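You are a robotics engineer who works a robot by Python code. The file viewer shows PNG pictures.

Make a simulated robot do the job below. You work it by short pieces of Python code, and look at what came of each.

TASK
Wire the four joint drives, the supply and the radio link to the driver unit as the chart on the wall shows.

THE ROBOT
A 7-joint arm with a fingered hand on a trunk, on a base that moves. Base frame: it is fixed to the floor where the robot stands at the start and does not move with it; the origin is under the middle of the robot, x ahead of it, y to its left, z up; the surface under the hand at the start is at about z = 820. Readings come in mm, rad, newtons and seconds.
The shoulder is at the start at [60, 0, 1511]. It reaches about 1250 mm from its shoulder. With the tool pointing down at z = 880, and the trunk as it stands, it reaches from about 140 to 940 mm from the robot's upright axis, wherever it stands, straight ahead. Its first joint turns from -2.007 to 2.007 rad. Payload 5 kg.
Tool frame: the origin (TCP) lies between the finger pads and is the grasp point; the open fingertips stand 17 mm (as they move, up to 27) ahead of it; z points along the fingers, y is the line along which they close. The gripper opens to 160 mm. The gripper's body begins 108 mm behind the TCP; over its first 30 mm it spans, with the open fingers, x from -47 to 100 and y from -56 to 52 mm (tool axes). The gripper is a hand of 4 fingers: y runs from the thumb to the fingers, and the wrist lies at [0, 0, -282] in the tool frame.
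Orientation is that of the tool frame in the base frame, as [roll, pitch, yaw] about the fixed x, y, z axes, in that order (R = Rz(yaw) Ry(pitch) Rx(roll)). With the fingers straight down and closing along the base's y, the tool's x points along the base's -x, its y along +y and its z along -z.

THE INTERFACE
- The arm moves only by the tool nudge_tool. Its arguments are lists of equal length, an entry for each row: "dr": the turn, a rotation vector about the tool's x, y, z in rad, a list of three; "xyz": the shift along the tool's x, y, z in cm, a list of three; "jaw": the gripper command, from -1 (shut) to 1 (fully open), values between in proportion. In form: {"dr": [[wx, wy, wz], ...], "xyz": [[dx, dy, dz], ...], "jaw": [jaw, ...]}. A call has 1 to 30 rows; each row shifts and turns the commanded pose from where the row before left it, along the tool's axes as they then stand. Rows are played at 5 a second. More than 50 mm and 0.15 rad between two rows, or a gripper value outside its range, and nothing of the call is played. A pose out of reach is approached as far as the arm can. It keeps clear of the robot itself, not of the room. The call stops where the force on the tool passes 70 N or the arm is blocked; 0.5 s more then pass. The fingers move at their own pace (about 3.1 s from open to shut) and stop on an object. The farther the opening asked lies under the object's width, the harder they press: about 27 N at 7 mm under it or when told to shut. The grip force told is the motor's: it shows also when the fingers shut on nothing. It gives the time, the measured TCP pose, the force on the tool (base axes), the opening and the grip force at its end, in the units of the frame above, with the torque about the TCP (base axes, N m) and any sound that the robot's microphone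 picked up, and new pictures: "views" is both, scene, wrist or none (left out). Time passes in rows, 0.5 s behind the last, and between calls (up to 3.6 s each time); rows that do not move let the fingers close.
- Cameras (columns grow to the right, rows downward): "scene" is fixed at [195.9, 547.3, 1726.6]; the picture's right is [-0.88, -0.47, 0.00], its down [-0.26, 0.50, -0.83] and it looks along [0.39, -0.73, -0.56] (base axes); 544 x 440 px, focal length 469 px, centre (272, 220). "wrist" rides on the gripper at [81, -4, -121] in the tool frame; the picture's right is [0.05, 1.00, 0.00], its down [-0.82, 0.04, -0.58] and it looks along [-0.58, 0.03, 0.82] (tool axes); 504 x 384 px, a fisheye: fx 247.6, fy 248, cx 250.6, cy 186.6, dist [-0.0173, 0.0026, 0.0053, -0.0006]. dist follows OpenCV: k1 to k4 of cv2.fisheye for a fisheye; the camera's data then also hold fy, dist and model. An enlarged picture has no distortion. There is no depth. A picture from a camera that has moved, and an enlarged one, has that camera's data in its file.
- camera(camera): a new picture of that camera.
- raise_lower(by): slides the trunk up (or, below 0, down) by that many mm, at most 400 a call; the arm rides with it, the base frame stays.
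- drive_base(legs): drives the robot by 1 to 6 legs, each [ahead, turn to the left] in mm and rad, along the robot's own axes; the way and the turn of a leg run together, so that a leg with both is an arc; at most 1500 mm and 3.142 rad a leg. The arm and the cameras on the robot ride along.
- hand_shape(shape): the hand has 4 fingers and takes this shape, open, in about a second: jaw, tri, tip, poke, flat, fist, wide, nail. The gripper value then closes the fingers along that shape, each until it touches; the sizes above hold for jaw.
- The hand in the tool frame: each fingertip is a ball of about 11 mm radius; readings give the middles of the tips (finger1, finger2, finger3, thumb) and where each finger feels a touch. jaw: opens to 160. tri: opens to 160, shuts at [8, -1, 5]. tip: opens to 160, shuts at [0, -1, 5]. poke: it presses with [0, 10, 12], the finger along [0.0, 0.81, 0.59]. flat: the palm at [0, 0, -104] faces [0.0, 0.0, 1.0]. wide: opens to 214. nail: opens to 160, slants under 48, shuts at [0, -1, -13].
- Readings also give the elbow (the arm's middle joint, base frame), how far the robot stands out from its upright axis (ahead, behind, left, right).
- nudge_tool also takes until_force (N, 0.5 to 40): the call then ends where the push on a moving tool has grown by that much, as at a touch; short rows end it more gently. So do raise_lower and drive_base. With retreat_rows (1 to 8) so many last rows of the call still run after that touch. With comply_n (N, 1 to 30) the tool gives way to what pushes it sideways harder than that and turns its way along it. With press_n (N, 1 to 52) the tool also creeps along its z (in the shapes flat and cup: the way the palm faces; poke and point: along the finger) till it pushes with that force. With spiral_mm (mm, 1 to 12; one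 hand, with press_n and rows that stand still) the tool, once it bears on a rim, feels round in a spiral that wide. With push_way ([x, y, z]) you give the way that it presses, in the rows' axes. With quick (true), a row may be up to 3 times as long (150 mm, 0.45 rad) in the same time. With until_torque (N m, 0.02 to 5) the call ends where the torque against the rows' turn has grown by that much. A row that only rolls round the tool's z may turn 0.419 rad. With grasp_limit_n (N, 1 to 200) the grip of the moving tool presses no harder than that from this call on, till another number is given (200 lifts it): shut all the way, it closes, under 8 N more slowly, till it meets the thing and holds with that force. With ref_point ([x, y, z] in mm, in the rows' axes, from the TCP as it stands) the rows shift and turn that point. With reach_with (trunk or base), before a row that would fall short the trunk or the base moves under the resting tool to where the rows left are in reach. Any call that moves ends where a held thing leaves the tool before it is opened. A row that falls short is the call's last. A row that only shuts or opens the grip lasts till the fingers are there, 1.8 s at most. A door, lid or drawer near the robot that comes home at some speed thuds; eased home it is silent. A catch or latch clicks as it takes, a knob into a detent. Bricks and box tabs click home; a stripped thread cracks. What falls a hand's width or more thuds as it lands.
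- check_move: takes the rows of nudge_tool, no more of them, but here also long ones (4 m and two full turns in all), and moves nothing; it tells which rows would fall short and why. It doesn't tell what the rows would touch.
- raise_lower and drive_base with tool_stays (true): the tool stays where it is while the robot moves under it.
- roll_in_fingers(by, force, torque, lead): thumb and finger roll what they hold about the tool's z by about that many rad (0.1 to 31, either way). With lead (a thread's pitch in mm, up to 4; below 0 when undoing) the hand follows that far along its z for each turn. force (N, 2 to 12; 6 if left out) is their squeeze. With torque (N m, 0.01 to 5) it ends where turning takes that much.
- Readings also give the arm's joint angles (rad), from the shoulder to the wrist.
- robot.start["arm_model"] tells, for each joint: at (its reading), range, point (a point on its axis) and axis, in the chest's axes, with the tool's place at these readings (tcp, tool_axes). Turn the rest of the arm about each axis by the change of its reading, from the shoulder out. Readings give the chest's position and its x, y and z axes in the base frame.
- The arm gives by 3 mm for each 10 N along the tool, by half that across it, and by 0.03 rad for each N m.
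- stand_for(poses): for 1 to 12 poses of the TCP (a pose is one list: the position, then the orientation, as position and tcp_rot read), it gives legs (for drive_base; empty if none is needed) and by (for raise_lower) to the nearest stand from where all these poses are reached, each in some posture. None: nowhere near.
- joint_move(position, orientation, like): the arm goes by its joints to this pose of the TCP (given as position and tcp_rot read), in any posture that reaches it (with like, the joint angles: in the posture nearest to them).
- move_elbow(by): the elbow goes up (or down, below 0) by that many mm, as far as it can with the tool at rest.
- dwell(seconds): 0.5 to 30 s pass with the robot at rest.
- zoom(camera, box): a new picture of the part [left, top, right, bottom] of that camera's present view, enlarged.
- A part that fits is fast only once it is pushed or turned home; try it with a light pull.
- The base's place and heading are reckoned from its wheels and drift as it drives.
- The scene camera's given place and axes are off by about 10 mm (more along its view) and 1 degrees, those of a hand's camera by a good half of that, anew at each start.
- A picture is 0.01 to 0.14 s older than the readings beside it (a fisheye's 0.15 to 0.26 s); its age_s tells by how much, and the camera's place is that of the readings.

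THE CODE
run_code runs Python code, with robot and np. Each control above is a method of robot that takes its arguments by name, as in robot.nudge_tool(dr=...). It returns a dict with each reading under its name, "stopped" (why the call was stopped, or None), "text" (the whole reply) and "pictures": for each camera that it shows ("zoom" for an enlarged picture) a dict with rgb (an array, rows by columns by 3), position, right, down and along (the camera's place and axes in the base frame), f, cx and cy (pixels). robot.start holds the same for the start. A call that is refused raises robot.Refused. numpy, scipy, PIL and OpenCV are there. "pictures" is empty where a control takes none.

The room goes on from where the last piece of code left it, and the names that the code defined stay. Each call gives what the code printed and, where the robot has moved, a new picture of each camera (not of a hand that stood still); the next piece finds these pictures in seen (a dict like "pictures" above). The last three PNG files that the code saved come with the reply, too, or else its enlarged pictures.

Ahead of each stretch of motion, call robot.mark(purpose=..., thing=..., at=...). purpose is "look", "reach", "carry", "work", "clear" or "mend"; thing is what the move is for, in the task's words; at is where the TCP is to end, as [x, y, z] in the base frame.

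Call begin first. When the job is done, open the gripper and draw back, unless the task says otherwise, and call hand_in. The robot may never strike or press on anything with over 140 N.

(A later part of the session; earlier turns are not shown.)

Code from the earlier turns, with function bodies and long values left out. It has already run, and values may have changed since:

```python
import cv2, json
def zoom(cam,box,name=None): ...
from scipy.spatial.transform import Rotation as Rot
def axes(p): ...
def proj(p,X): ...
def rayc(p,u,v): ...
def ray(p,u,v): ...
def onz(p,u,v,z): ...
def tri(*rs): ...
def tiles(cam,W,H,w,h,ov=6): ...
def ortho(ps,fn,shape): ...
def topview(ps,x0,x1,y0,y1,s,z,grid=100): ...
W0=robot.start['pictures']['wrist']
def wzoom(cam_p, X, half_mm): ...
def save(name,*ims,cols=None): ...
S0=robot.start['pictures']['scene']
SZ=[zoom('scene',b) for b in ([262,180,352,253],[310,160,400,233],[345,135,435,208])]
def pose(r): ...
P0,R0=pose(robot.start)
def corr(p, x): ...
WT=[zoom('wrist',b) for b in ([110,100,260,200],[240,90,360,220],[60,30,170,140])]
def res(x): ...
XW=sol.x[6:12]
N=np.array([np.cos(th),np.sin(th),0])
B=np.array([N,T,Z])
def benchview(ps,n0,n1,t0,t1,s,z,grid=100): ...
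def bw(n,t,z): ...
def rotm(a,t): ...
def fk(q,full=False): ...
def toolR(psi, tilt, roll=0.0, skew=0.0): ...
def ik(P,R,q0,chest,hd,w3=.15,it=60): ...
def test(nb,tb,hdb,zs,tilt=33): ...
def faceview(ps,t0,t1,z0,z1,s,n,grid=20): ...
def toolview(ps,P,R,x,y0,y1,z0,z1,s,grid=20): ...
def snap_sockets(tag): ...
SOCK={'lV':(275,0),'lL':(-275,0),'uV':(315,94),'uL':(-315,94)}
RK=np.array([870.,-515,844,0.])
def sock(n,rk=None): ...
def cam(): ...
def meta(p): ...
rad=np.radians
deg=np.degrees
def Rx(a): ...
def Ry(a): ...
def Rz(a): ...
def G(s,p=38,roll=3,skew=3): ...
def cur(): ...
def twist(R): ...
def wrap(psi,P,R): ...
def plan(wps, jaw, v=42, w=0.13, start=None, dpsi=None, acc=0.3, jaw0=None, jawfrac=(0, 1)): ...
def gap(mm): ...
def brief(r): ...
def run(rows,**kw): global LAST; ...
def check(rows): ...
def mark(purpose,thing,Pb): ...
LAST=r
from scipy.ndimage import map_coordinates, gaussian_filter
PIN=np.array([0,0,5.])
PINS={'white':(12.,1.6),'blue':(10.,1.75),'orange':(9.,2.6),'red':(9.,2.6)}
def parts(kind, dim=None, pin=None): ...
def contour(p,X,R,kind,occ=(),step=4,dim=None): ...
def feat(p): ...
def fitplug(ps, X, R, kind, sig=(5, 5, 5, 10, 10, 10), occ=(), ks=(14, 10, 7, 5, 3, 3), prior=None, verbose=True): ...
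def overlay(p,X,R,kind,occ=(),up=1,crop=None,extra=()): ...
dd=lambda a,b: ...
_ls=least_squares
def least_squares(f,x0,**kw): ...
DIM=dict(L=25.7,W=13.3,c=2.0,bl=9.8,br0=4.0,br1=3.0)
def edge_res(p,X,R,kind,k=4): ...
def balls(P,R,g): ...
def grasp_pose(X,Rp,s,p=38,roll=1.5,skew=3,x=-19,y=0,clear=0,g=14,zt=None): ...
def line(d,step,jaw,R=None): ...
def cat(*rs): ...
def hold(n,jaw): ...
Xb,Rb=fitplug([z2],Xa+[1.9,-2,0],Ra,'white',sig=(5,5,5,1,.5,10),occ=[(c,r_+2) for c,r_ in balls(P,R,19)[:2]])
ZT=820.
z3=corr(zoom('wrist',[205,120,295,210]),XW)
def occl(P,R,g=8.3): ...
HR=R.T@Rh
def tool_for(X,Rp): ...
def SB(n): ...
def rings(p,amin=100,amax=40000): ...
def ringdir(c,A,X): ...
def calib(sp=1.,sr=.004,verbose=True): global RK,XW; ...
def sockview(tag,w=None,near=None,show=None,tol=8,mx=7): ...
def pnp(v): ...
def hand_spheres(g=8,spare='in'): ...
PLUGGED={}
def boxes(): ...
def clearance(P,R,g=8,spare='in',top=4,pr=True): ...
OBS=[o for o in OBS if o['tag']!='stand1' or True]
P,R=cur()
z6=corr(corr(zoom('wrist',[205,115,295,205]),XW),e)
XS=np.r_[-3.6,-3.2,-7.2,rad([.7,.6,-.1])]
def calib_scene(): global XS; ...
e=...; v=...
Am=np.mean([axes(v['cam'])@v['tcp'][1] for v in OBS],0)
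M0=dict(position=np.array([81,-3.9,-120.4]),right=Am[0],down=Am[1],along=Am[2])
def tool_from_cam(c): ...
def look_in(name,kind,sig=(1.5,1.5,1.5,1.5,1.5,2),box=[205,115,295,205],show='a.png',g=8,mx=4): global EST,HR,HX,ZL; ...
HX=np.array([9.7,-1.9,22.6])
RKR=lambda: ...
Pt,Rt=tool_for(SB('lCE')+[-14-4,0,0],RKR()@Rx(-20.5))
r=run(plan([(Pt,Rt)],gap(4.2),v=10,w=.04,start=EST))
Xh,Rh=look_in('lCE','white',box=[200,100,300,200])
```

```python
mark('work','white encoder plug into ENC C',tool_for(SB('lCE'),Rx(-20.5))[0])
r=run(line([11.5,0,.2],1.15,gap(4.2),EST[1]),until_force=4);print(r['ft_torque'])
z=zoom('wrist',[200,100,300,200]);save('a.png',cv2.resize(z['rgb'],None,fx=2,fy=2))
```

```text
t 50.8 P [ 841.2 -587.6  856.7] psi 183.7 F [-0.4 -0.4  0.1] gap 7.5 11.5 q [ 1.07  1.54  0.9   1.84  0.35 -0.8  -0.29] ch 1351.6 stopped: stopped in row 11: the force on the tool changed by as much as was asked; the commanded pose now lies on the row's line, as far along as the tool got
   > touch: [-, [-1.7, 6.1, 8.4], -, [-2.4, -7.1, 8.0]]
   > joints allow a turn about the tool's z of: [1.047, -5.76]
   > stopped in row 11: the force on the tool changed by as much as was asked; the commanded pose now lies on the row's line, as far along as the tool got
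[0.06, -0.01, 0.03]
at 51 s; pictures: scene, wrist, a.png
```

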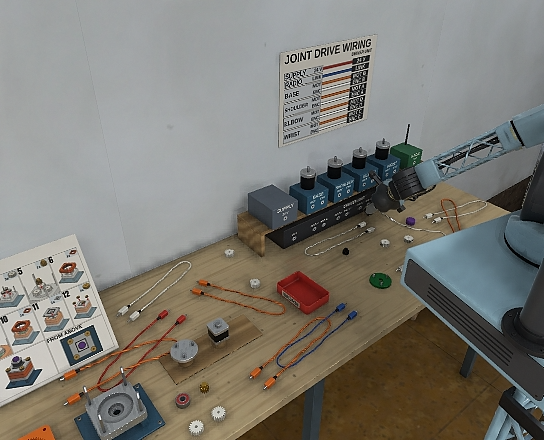

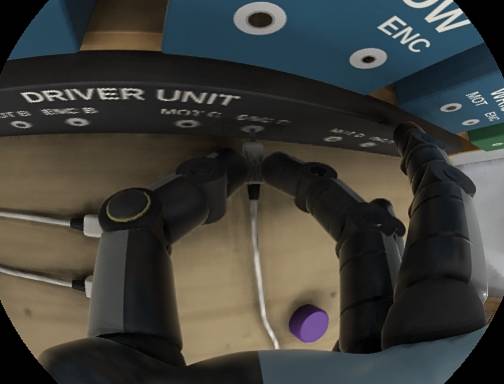

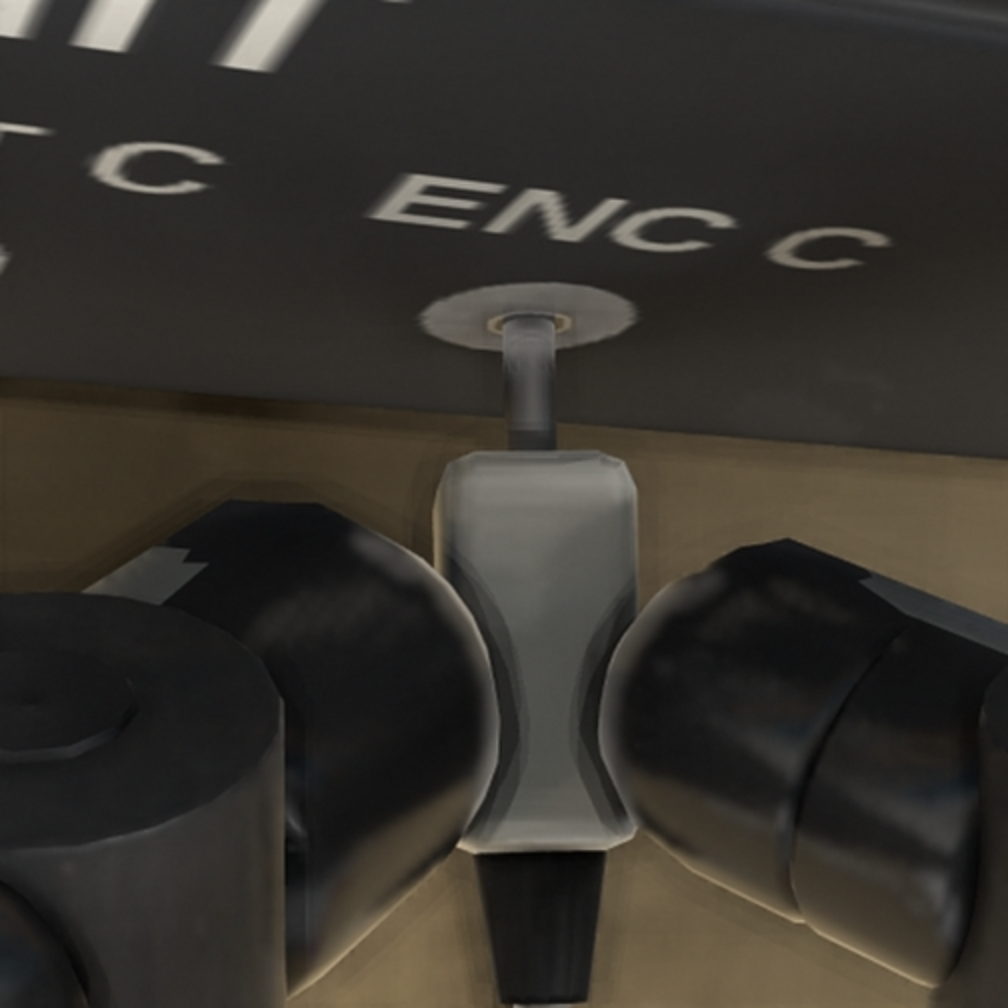

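```python
def pushrows(R,dists,yaws,jaw,d=None,piv=None):
    piv=np.array([0,-.6,7.]) if piv is None else piv;d=RKR()[:,0] if d is None else d
    rows=dict(dr=[],xyz=[],jaw=[])
    for s_,y in zip(dists,yaws):
        R2=Rz(y)@R;dp=d*s_+R@piv-R2@piv
        rows['xyz'].append((R.T@dp/10).tolist());rows['dr'].append(Rot.from_matrix(R.T@R2).as_rotvec().tolist());rows['jaw'].append(jaw);R=R2
    return rows
r=run(pushrows(EST[1],[1.15]*11,[0,-.5,-.5,-.5,-.5,-.5,-.5,0,0,0,0],gap(4.2)),until_force=14);print(r['ft_torque'],r['fingertips'])
z=zoom('wrist',[200,100,300,200]);save('a.png',cv2.resize(z['rgb'],None,fx=2,fy=2))
```

```text
t 53.4 P [ 850.6 -585.6  857.5] psi 180.4 F [-10.3   1.3   4.8] gap 8.2 12.0 q [ 1.04  1.54  0.91  1.82  0.39 -0.85 -0.26] ch 1351.1 stopped: None
   > touch: [[40.3, 95.4, 3.5], [-3.2, 6.7, 9.1], -, [-1.6, -7.2, 8.2]]
   > joints allow a turn about the tool's z of: [1.047, -5.76]
[0.05, 0.02, -0.01] [[30.2, 94.5, 4.7], [-0.3, 13.3, 6.1], [-30.6, 93.8, 4.0], [0.6, -14.6, 2.6]]
at 53 s; pictures: scene, wrist, a.png
```

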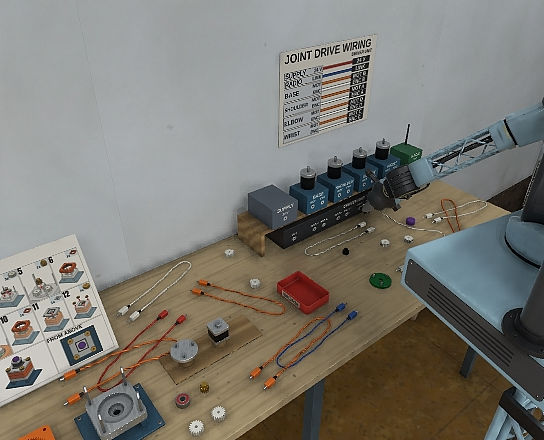

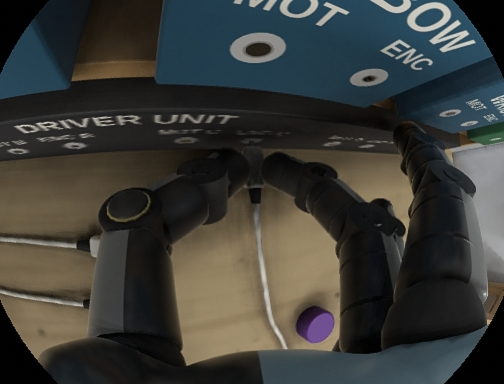

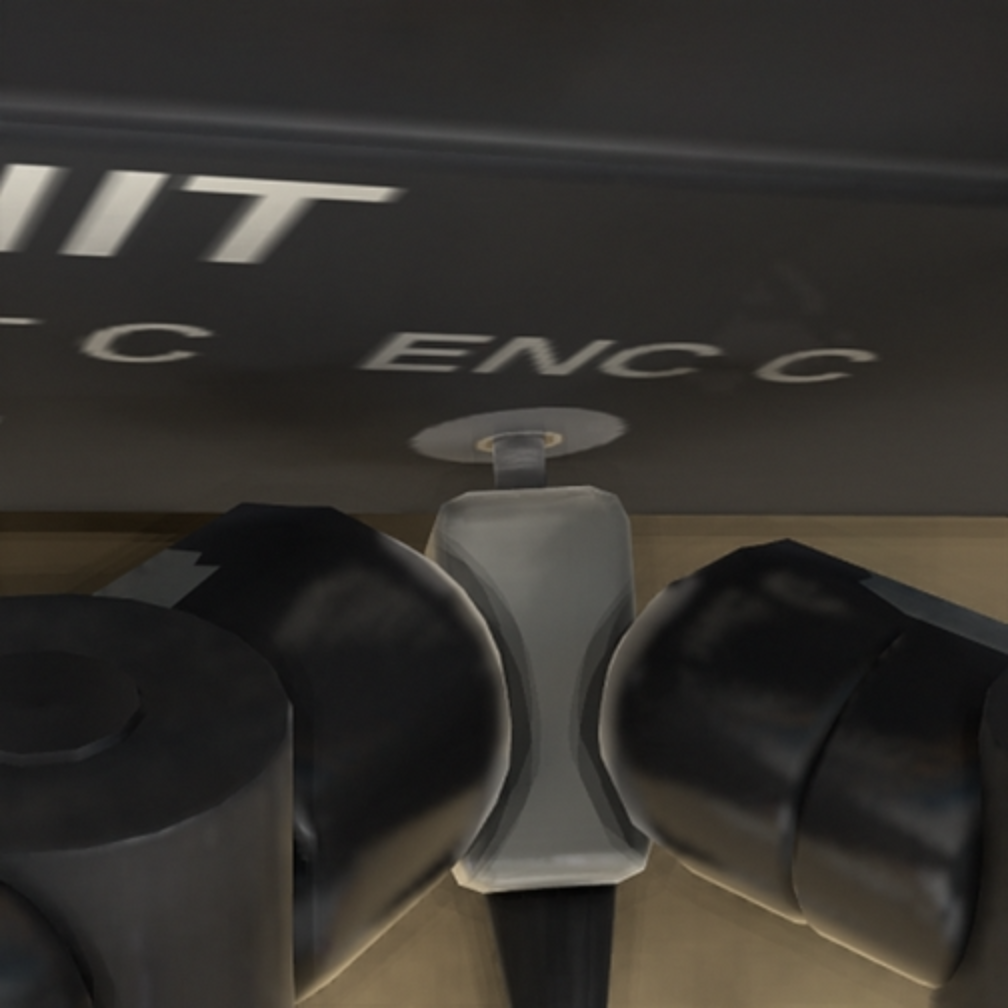

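```python
HX=HX-HR[:,0]*2.5
Xh,Rh=look_in('lCE','white',sig=(2,2,2,3,6,3),box=[200,110,300,210])
P,R=EST;print(EST[0],cur()[0],'pinch rel',P+R@PIN-SB('lCE'));clearance(P,R)
save('b.png',wzoom(corr(S0,XS),B.T@P,70))
```

```text
pnp ['lCM', 'lDM', 'uEE'] cost 24.0 shift [-1.5 -0.8 -0.2] turn [-0.02 -0.09 -0.03]
plug [ 868.  -590.3  846.4] roll,pitch,yaw [-21.5  -2.4   0.4] rms 0.24 sd [0.07 0.21 0.47 1.59 1.86 0.21]
in tool [ 7.2 -1.7 20.2] [ 80.4 -11.   58.5] tip-socket [9.4  0.59 1.41]
[ 849.8 -585.9  856.9] [ 850.6 -585.6  857.5] pinch rel [-19.7   3.2   7.8]
   clear: spare/drv-180 1.7, thnail/driver 2.8, spare/driver 3.1, th/driver 5.1
at 53 s; pictures: a.png, b.png
```

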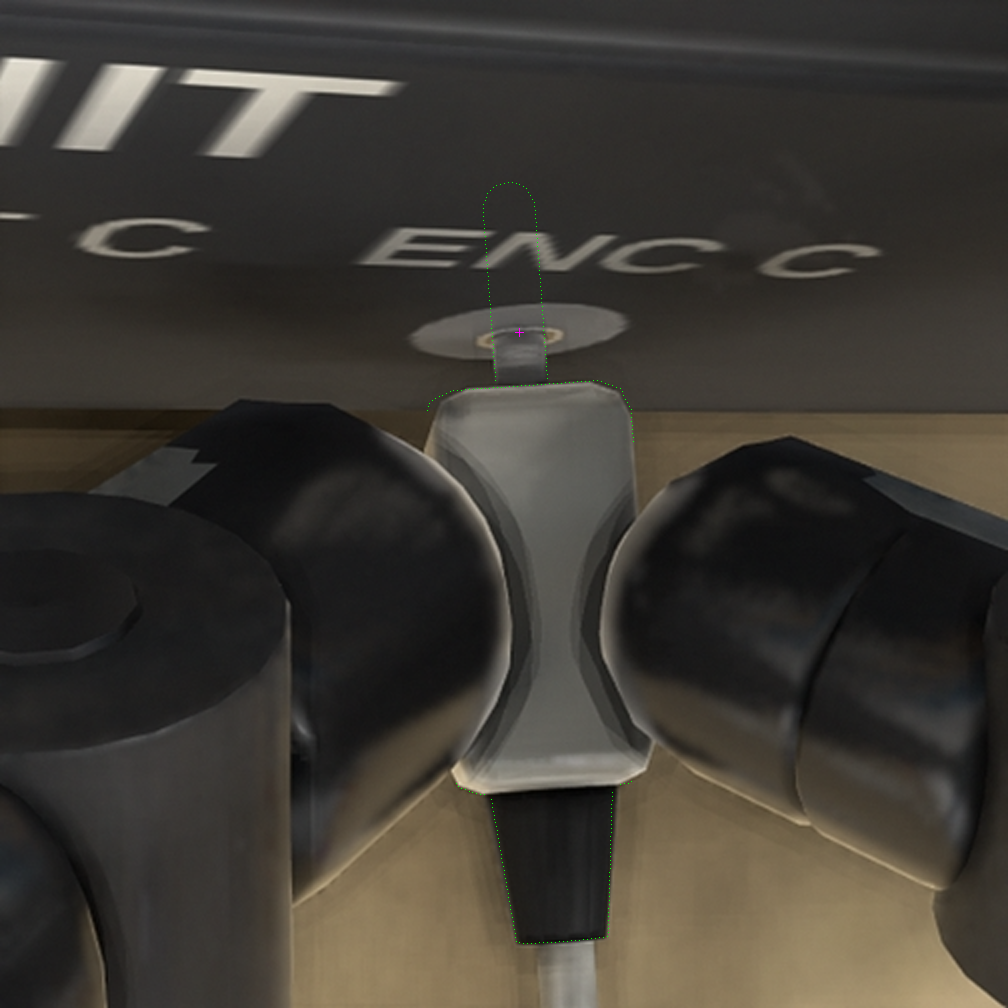

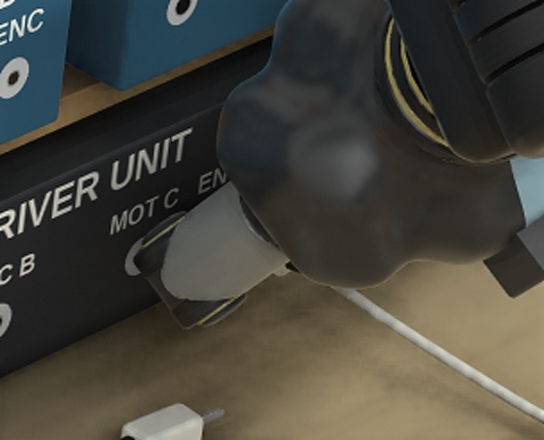

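```python
def unloaded(P,R,F):
    f=R.T@F;return P-R@(f*[.15,.15,.3])
PC=np.array([0,-.6,5.3])   # middle of the pinch in the tool frame
Pc=unloaded(P,R,np.array([-10.3,1.3,4.8]))
Rn=RKR()@G(-1,39,8,4);Pn=SB('lCE')+[-39,0,.5]-Rn@PC;clearance(Pn,Rn,g=18,spare='both')
P1_=P+[-.5,0,0]
rows=cat(plan([(P1_,R)],gap(4.2),start=(Pc,R),v=2,acc=1),hold(2,gap(18)),plan([(P1_+[-8,0,-1],None),(Pn,Rn)],gap(18),start=(P1_,R),v=6,w=.06,acc=.5))
r=run(rows);print(r['fingertips'])
z=zoom('wrist',[200,95,300,195]);save('a.png',cv2.resize(z['rgb'],None,fx=2,fy=2))
```

```text
clear: thnail/table 6.2, sparenail/table 8.2, spare/table 8.9, th/table 9.5
t 56.4 P [ 832.6 -590.4  851.4] psi 179.0 F [-0.1  0.3 -0.6] gap 16.3 0.0 q [ 1.12  1.5   0.9   1.8   0.52 -0.57 -0.31] ch 1348.4 stopped: None
   > joints allow a turn about the tool's z of: [1.222, -5.934]
[[30.1, 124.1, -14.1], [0.1, 19.7, 6.3], [-29.9, 124.1, -14.0], [0.2, -21.0, 4.0]]
at 56 s; pictures: scene, wrist, a.png
```

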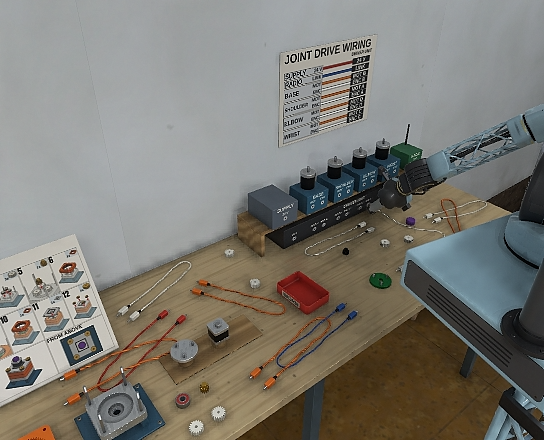

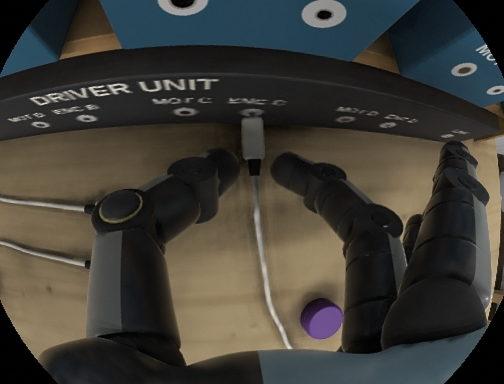

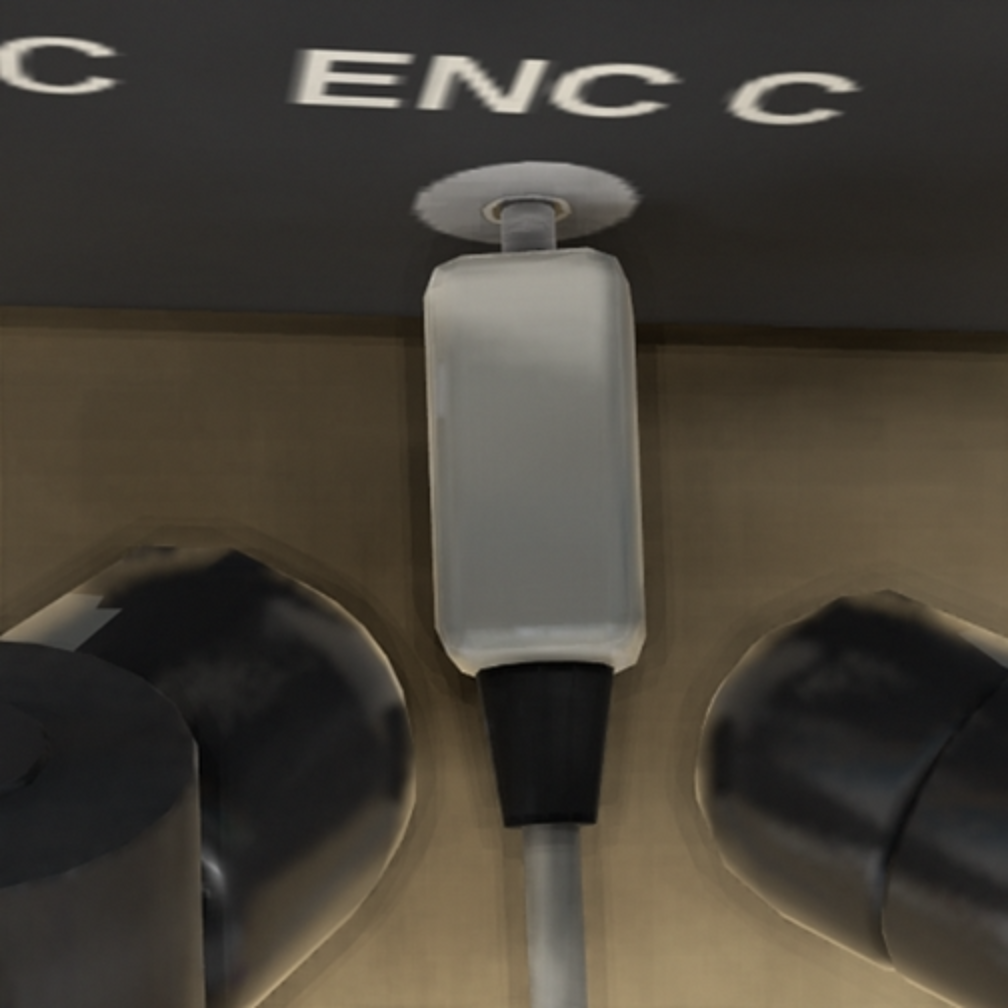

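```python
r=run(cat(line([-1.5,0,0],2,gap(18),Rn),hold(3,-1)),grasp_limit_n=18)
z1=zoom('wrist',[200,95,300,195])
r=run(pushrows(Rn,[1.]*10,[0]*10,-1),until_force=18);print(r['ft_torque'],r['fingertips'])
z=zoom('wrist',[200,95,300,195]);save('a.png',*[cv2.resize(q['rgb'],None,fx=1.5,fy=1.5) for q in(z1,z)])
```

```text
t 58.5 P [ 830.6 -589.8  851.2] psi 179.2 F [-0.4  0.7 -0.5] gap 2.6 7.7 q [ 1.12  1.5   0.9   1.81  0.52 -0.57 -0.31] ch 1348.4 stopped: None
   > mean force: [-0.11, 0.71, 0.05]
   > touch: [-, [0.0, 2.0, 7.2], -, [2.1, -5.7, 7.9]]
   > joints allow a turn about the tool's z of: [1.222, -5.934]
t 60.8 P [ 835.3 -589.5  852.8] psi 179.1 F [-12.6   1.    0. ] gap 3.1 18.1 q [ 1.11  1.5   0.9   1.79  0.54 -0.55 -0.31] ch 1349.2 stopped: None
   > touch: [-, [1.2, 1.9, 7.5], -, [3.4, -5.4, 6.6]]
   > joints allow a turn about the tool's z of: [1.222, -5.934]
   > heard: snap
[0.03, 0.1, 0.01] [[29.3, 93.4, 4.7], [-0.2, 10.3, 6.1], [-30.8, 94.6, 4.5], [-0.1, -13.9, 2.8]]
at 61 s; pictures: scene, wrist, a.png
```

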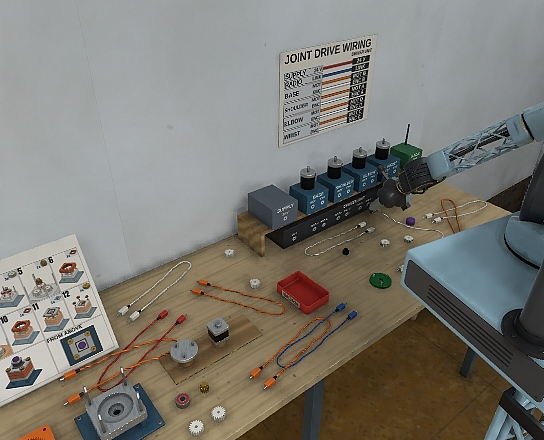

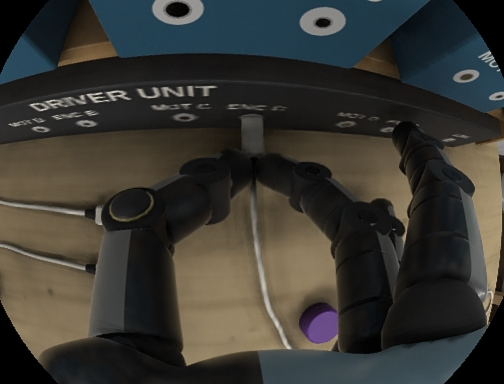

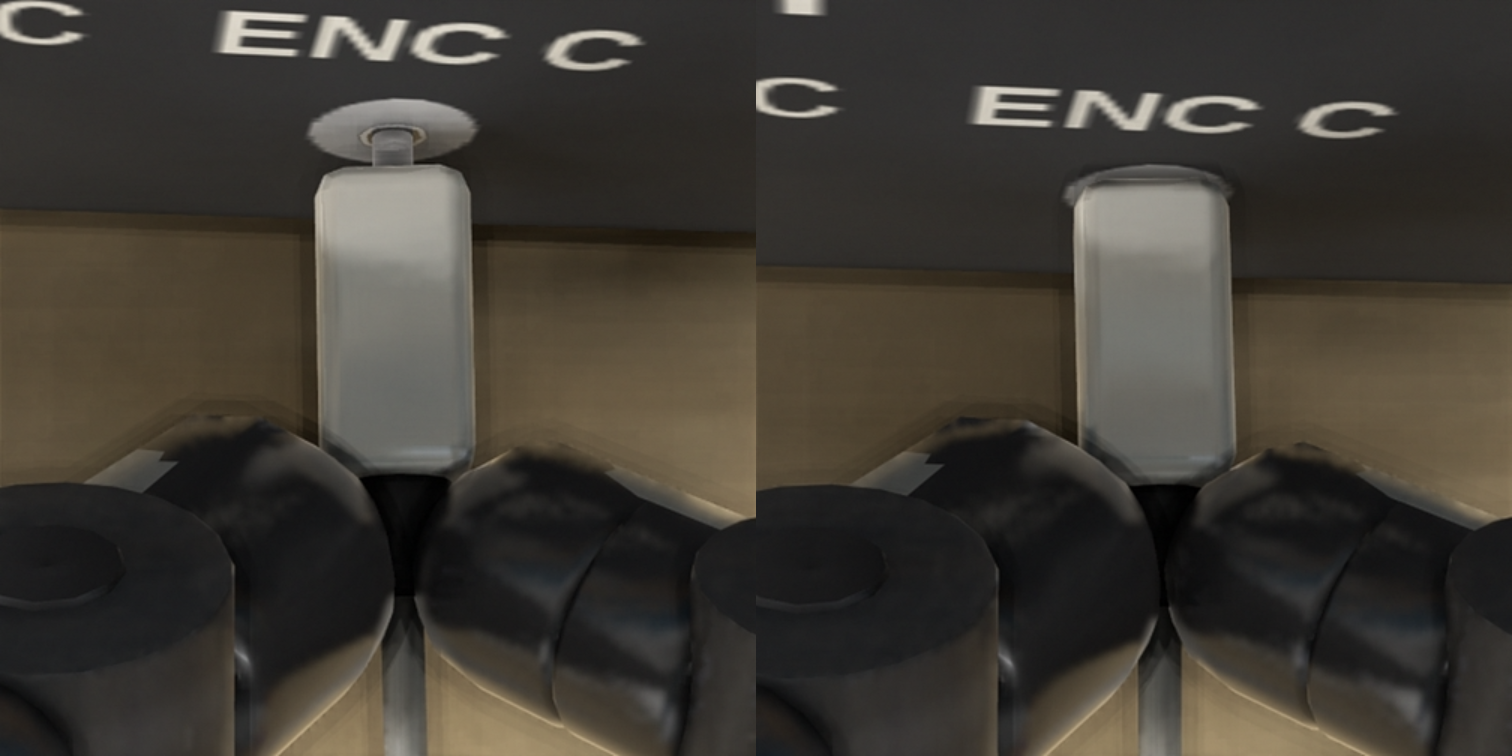

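```python
r=run(cat(line([-7,0,0],1.75,-1,Rn),hold(2,-1)))
z=zoom('wrist',[200,95,300,195]);save('a.png',cv2.resize(z['rgb'],None,fx=1.5,fy=1.5))
```

```text
t 62.2 P [ 834.7 -589.5  852.1] psi 179.0 F [1.1 0.3 0.6] gap 1.3 8.6 q [ 1.11  1.5   0.9   1.8   0.52 -0.56 -0.31] ch 1347.4 stopped: None
   > mean force: [0.47, -0.68, 0.16]
   > touch: [-, [-0.1, 1.8, 8.4], -, [0.4, -4.1, 7.9]]
   > joints allow a turn about the tool's z of: [1.222, -5.934]
at 62 s; pictures: scene, wrist, a.png
```

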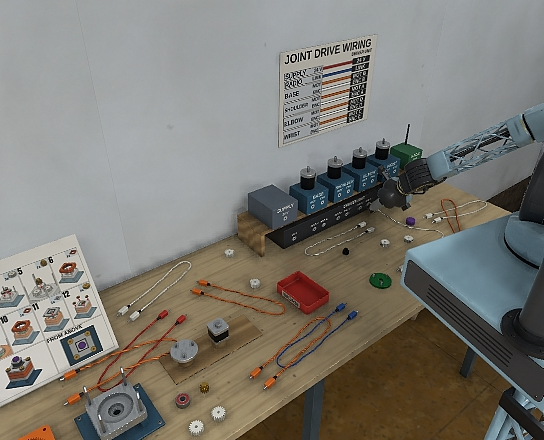

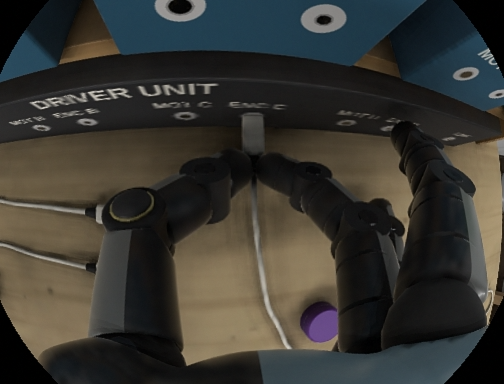

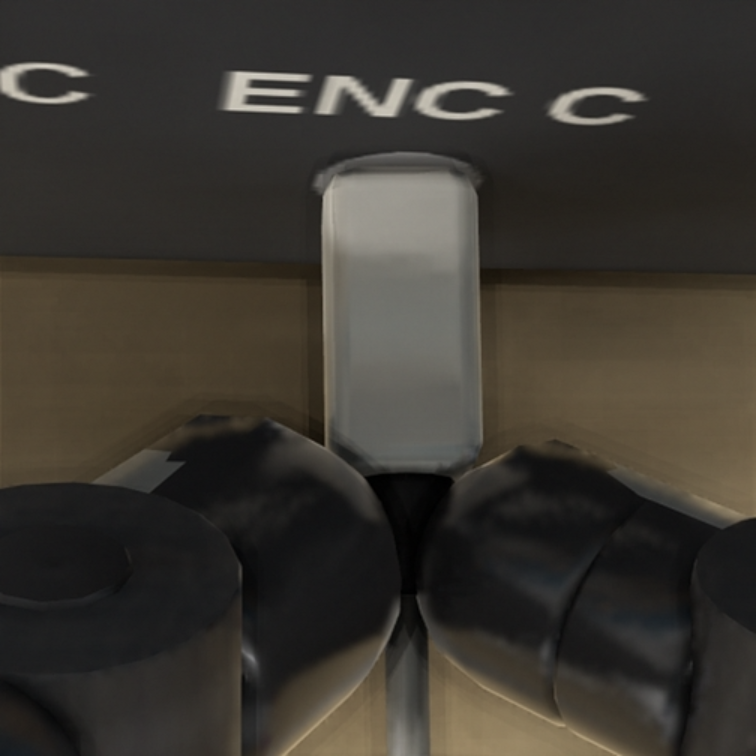

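```python
r=run(cat(line([-2,0,0],1,-1,Rn),hold(2,-1)))
z=zoom('wrist',[200,95,300,195]);save('a.png',z)
def smap(n0=420,n1=900,t0=-1020,t1=-150,s=1.6,z=825,name='b.png',grid=50,ret=False):
    c=corr(S0,XS);uv=proj(c,np.array([bw(n,t,z) for n in(n0,n1) for t in(t0,t1)]));a=np.maximum(uv.min(0)-3,0);b=np.minimum(uv.max(0)+3,[544,440])
    nx=int(np.ceil((b[0]-a[0])/100));ny=int(np.ceil((b[1]-a[1])/80));xs=np.linspace(a[0],b[0],nx+1);ys=np.linspace(a[1],b[1],ny+1)
    ps=[corr(zoom('scene',[int(max(0,xs[i]-3)),int(max(0,ys[j]-3)),int(min(544,xs[i+1]+3)),int(min(440,ys[j+1]+3))]),XS) for i in range(nx) for j in range(ny)]
    im=benchview(ps,n0,n1,t0,t1,s,z,grid=grid)
    if name: save(name,im)
    return ps if ret else None
smap()
save('c.png',benchview([corr(p,np.r_[1.2,.9,3,rad([.1,0,.2])]) for p in WT],430,900,-1020,-500,2,827,grid=50))
```

```text
t 63.4 P [ 834.  -589.3  851.7] psi 179.0 F [ 5.4 -0.5  0.3] gap 0.1 18.1 q [ 1.12  1.5   0.9   1.8   0.52 -0.56 -0.3 ] ch 1347.4 stopped: None
   > mean force: [4.62, -2.95, 0.99]
   > touch: [-, [0.0, 1.8, 8.5], -, [0.1, -3.8, 6.6]]
   > joints allow a turn about the tool's z of: [1.222, -5.934]
at 63 s; pictures: scene, wrist, a.png, b.png, c.png
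```

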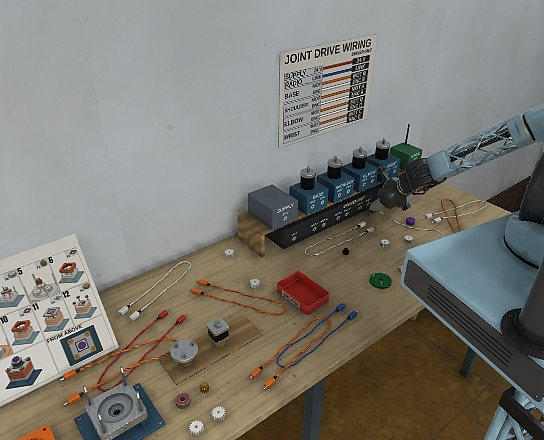

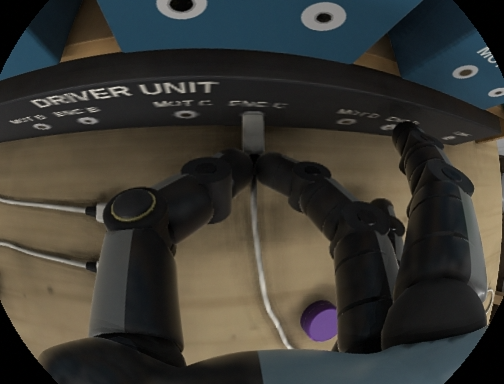

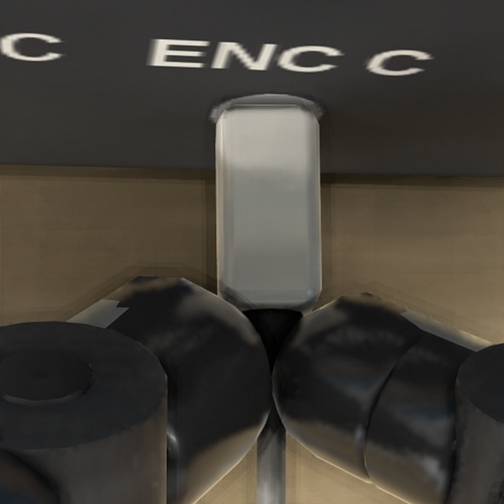

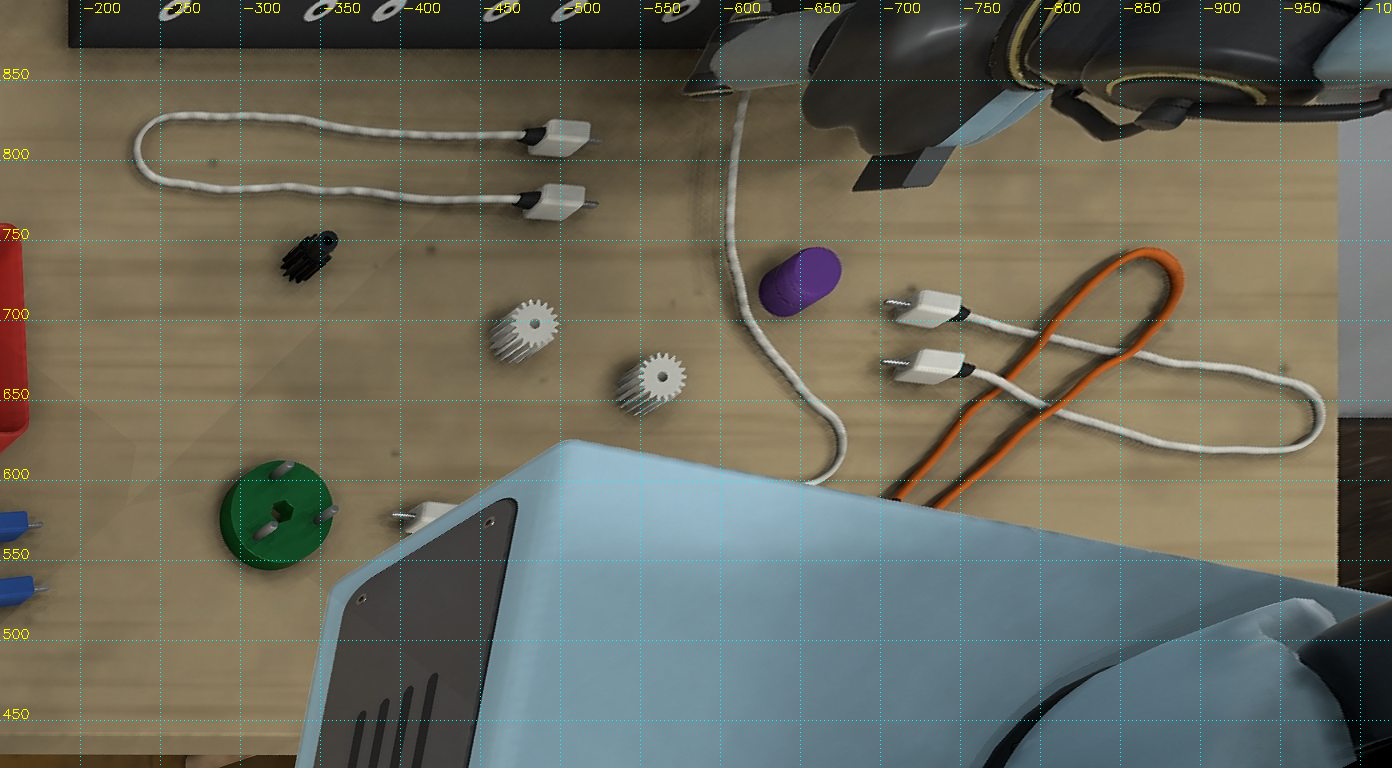

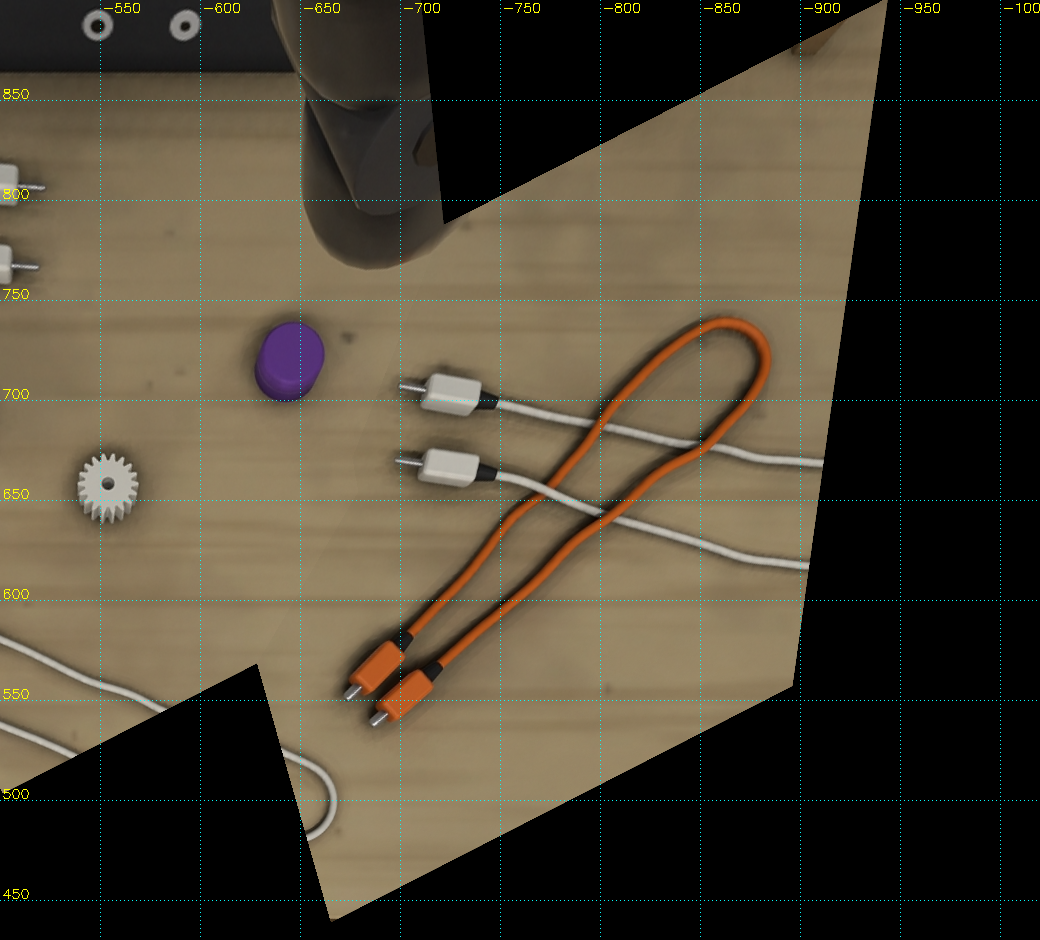

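```python
PLUGGED['lCE']='W2'
def held(s,p,skew,x=-19,h=9,roll=.3):
    Rt=G(s,p,roll,skew);Pt=np.array([x,0,h])-Rt@PC;return Rt.T@(-Pt),Rt.T
def stage1(name,s,p,skew,roll,out,x=-19):
    hx,hr=held(s,p,skew,x);Rt=RKR()@Rx(s*roll)@hr.T;return SB(name)+[-out,0,0]-Rt@hx,Rt
def stage2(name,s,p,skew,roll,out,up=.5):
    Rt=RKR()@G(s,p,roll,skew);return SB(name)+[-33.5-out,0,up]-Rt@PC,Rt
PLUGGED['lDM']='x'
for skew in(6,8,10):
  for roll in(3,8,20):
    for out in(3.5,6):
        print('s1',skew,roll,out,end='');clearance(*stage1('lDE',-1,38,skew,roll,out),top=3)
for roll in(3,6):
    print('open',end='');clearance(*stage1('lDE',-1,38,8,roll,6),g=17,spare='both')
    print('s2 open',end='');clearance(*stage2('lDE',-1,38,5,roll,6,1.5),g=17,spare='both')
    print('s2',end='');clearance(*stage2('lDE',-1,38,5,roll,0,1.5),g=3,spare='both')
del PLUGGED['lDM']
```

```text
s1 6 3 3.5   clear: sparenail/driver -2.0, spare/driver -1.8, th/PlDM 3.3
s1 6 3 6   clear: sparenail/driver 0.5, spare/driver 0.7, th/PlDM 3.7
s1 6 8 3.5   clear: sparenail/driver -2.0, spare/driver -1.8, th/PlDM 0.9
s1 6 8 6   clear: sparenail/driver 0.5, spare/driver 0.7, th/PlDM 1.4
s1 6 20 3.5   clear: th/PlDM -4.2, th/BlDM -1.0, spare/driver 4.5
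s1 6 20 6   clear: th/PlDM -3.2, th/BlDM -1.0, spare/driver 6.1
s1 8 3 3.5   clear: sparenail/driver 1.6, spare/driver 1.6, th/PlDM 3.1
s1 8 3 6   clear: th/PlDM 3.4, sparenail/driver 4.1, spare/driver 4.1
s1 8 8 3.5   clear: th/PlDM 0.7, sparenail/driver 1.6, spare/driver 1.6
s1 8 8 6   clear: th/PlDM 1.1, sparenail/driver 4.1, spare/driver 4.1
s1 8 20 3.5   clear: th/PlDM -4.8, th/BlDM -1.3, thnail/driver 5.5
s1 8 20 6   clear: th/PlDM -3.6, th/BlDM -1.3, thnail/driver 8.0
s1 10 3 3.5   clear: th/PlDM 3.0, thnail/driver 5.0, spare/driver 5.0
s1 10 3 6   clear: th/PlDM 3.2, thnail/driver 7.5, spare/driver 7.5
s1 10 8 3.5   clear: th/PlDM 0.6, thnail/driver 5.0, spare/driver 5.0
s1 10 8 6   clear: th/PlDM 0.8, th/BlDM 5.2, thnail/driver 7.5
s1 10 20 3.5   clear: th/PlDM -5.4, th/BlDM -1.5, thnail/driver 5.0
s1 10 20 6   clear: th/PlDM -4.1, th/BlDM -1.5, thnail/driver 7.5
open   clear: th/PlDM -0.4, sparenail/driver 4.1, spare/driver 4.1, th/BlDM 4.1
s2 open   clear: sparenail/table 0.5, th/BlDM 0.7, spare/table 1.9, th/PlDM 6.3
s2   clear: sparenail/table 0.5, spare/table 1.9, th/BlDM 6.1, sparenail/driver 7.1
open   clear: th/PlDM -1.5, th/BlDM 2.8, sparenail/driver 4.1, spare/driver 4.1
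s2 open   clear: th/BlDM -0.2, sparenail/table 5.9, th/PlDM 6.3, spare/table 6.9
s2   clear: th/BlDM 4.9, sparenail/table 5.9, spare/table 6.9, sparenail/driver 7.0
at 63 s; pictures: none, as the robot has not moved
```

```python
P,R=cur();P=P+[-2,0,0]
Xo=np.array([545.,-693,826.7]);Ro=Rz(130.6)
Pq,Rq=grasp_pose(Xo,Ro,-1,roll=.5,skew=6,x=-40,y=2,clear=35,g=22)
mark('clear','white encoder plug in ENC C',P+[-10,0,45])
r=run(cat(hold(2,gap(22)),plan([(P+[-10,0,45],R)],gap(22),start=(P,R),v=20,acc=.5)))
mark('reach','orange motor cable, first plug',Pq)
rows=plan([([720,-650,950],None),(Pq+[15,-10,50],None),(Pq,Rq)],gap(22));c=check(rows)
if 'every row is in reach' in c['text']:
    r=run(rows);w=cam();wc=corr(w,XW)
    z=corr(wzoom(wc,B.T@np.array([565,-700,827]),48),XW);save('a.png',cv2.resize(z['rgb'],None,fx=2,fy=2));save('b.png',benchview([wc],450,760,-850,-560,3,827,grid=50))
```

```text
t 66.5 P [ 822.3 -589.3  896.3] psi 179.1 F [1.3 0.3 0.9] gap 21.6 0.0 q [ 1.14  1.41  0.91  1.88  0.57 -0.56 -0.29] ch 1347.4 stopped: None
   > joints allow a turn about the tool's z of: [1.571, -5.934]
20 rows: every row is in reach
fingertips at the last pose, as now bent (base frame): [[341.0, -861.0, 904.0], [241.0, -890.0, 869.0], [348.0, -908.0, 867.0], [196.0, -899.0, 869.0]]
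t 70.9 P [ 568.9 -728.1  872.6] psi -55.5 F [-0.5  0.1 -0.4] gap 21.7 0.1 q [ 0.9   1.38  0.35  1.06 -0.3   1.41 -1.35] ch 1346.7 stopped: None
   > joints allow a turn about the tool's z of: [4.887, -1.92]
at 71 s; pictures: scene, wrist, a.png, b.png
```

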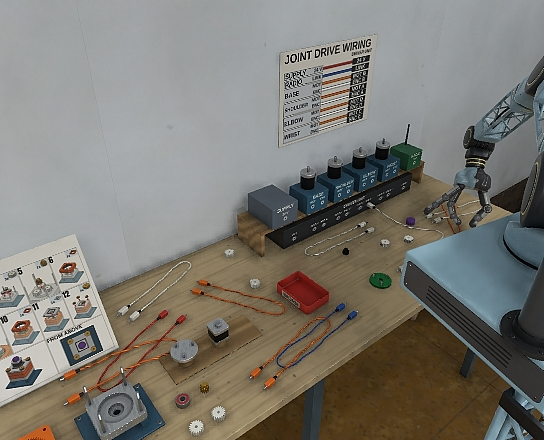

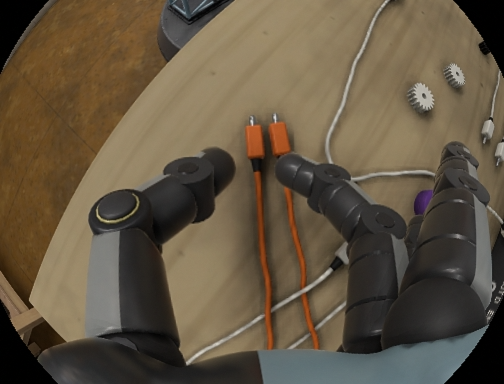

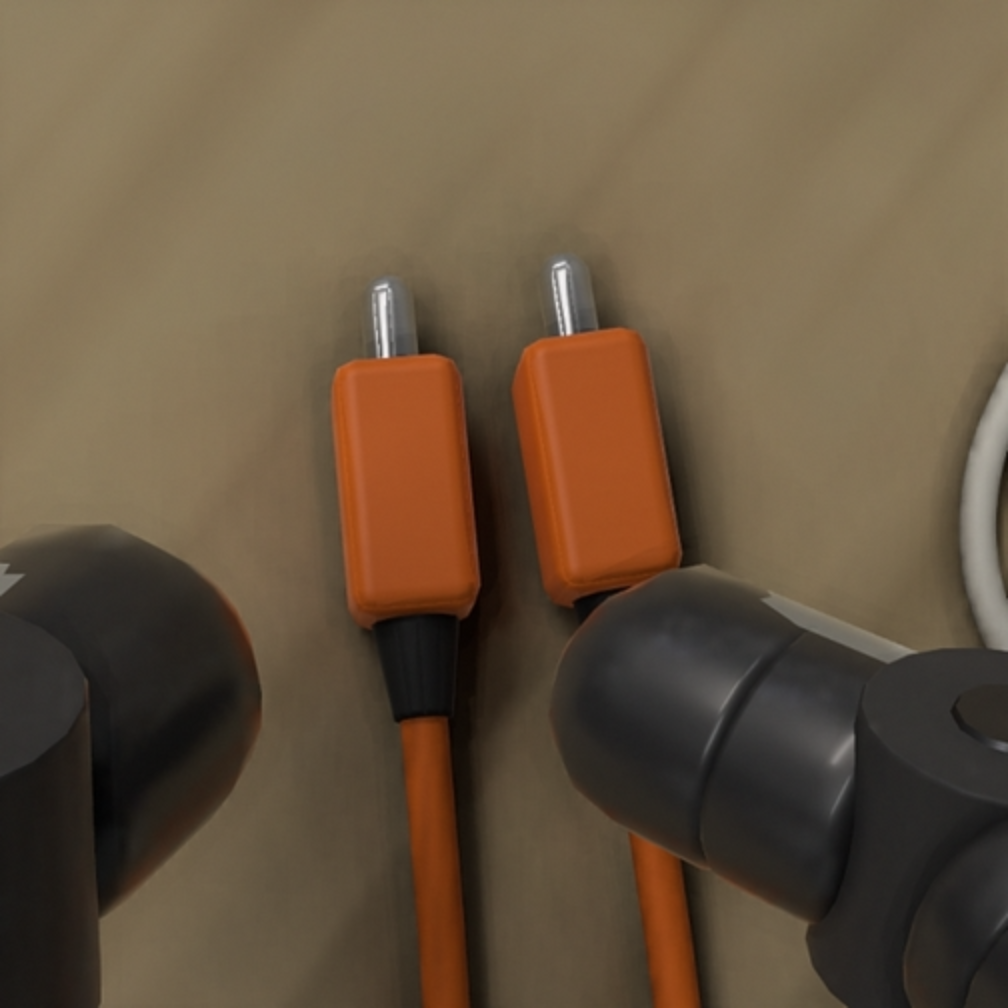

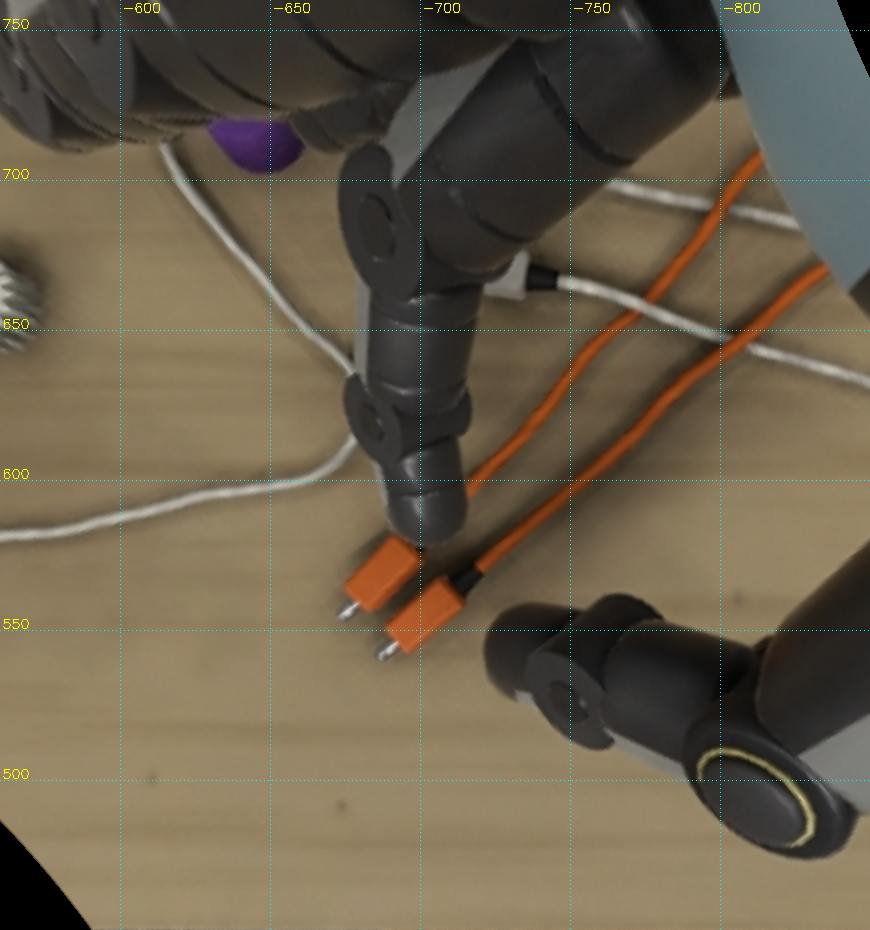

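```python
def recorr(zr): return zr
def lowest(P,R,g):
    C,rr,nm=hand_spheres(g,'out');h=(C@R.T+P)[:,2]-rr
    return {k:round(float(min(x for x,n in zip(h,nm) if n==k)),1) for k in('thnail','f2nail','spare','sparenail','palm','box','cam')}
# check of the contact height from the first touch picture (its camera data carry an older correction, so refit relative to it)
Xq,Rq_=fitplug([z3],Xb,Rb,'white',sig=(3,3,3,2,1,3),occ=[(c,r_+1) for c,r_ in balls(np.array([609.5,-444,840.1]),Rz(67)@G(-1,38,.3,3),18)[:2]])
Pq_,Rq2=tool_from_cam(z3);print('first touch: tool',Pq_,'lowest above plug bottom',{k:round(v-(Xq[2]-6.65),1) for k,v in lowest(Pq_,Rq2,18.4).items()})
PINS['orange']=(9.5,2.7);PINS['red']=(9.5,2.7)
P,R=tool_from_cam(z);print(P,cur()[0])
def guess(z,tip,boot,kind,up=2,h=6.65):
    a=B@onz(z,tip[0]/up,tip[1]/up,ZT+h);b=B@onz(z,boot[0]/up,boot[1]/up,ZT+h);d=(a-b)/np.linalg.norm(a-b)
    return b+d*(DIM['L']+DIM['bl']),Rz(deg(np.arctan2(d[1],d[0])))
ZT=820.5
X2,R2=fitplug([z],*guess(z,(388,277),(423,720),'orange'),'orange',sig=(3,3,1.5,5,1.5,5),occ=occl(P,R,22));edge_res(z,X2,R2,'orange')
X1,R1=fitplug([z],*guess(z,(563,255),(615,690),'orange'),'orange',sig=(3,3,1.5,5,1.5,5),occ=occl(P,R,22))
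print('twin in my frame',R2.T@(X1-X2))
save('a.png',overlay(z,X2,R2,'orange',occl(P,R,22),up=2,crop=330),overlay(z,X1,R1,'orange',occl(P,R,22),up=2,crop=330))
```

```text
plug [ 618.3 -424.   826.5] roll,pitch,yaw [-1.3  0.4 67.2] rms 0.35 sd [0.08 0.1  0.46 0.71 0.72 0.18]
first touch: tool [ 610.1 -445.   840.7] lowest above plug bottom {'thnail': np.float64(0.7), 'f2nail': np.float64(2.2), 'spare': np.float64(4.1), 'sparenail': np.float64(7.6), 'palm': np.float64(76.7), 'box': np.float64(73.9), 'cam': np.float64(167.8)}
[ 571.  -727.   871.8] [ 568.9 -728.1  872.6]
plug [ 547.2 -692.1  824.9] roll,pitch,yaw [ -3.2   0.5 131.5] rms 0.29 sd [0.11 0.2  0.76 0.68 1.   0.21]
body {'front': 0.05, 'rear': -0.11, 'left': -0.37, 'right': -0.53, 'corner': -0.37}
pin {'front': 0.0, 'left': -0.84, 'right': -0.11, 'corner': -0.48}
boot {'rear': -0.32, 'left': 0.32, 'right': 0.21, 'corner': 0.16}
plug [ 560.7 -679.5  826.3] roll,pitch,yaw [ -6.1   0.4 134.7] rms 0.22 sd [0.13 0.48 1.37 0.94 1.05 0.33]
twin in my frame [  0.4 -18.5   0.4]
at 71 s; pictures: a.png
```

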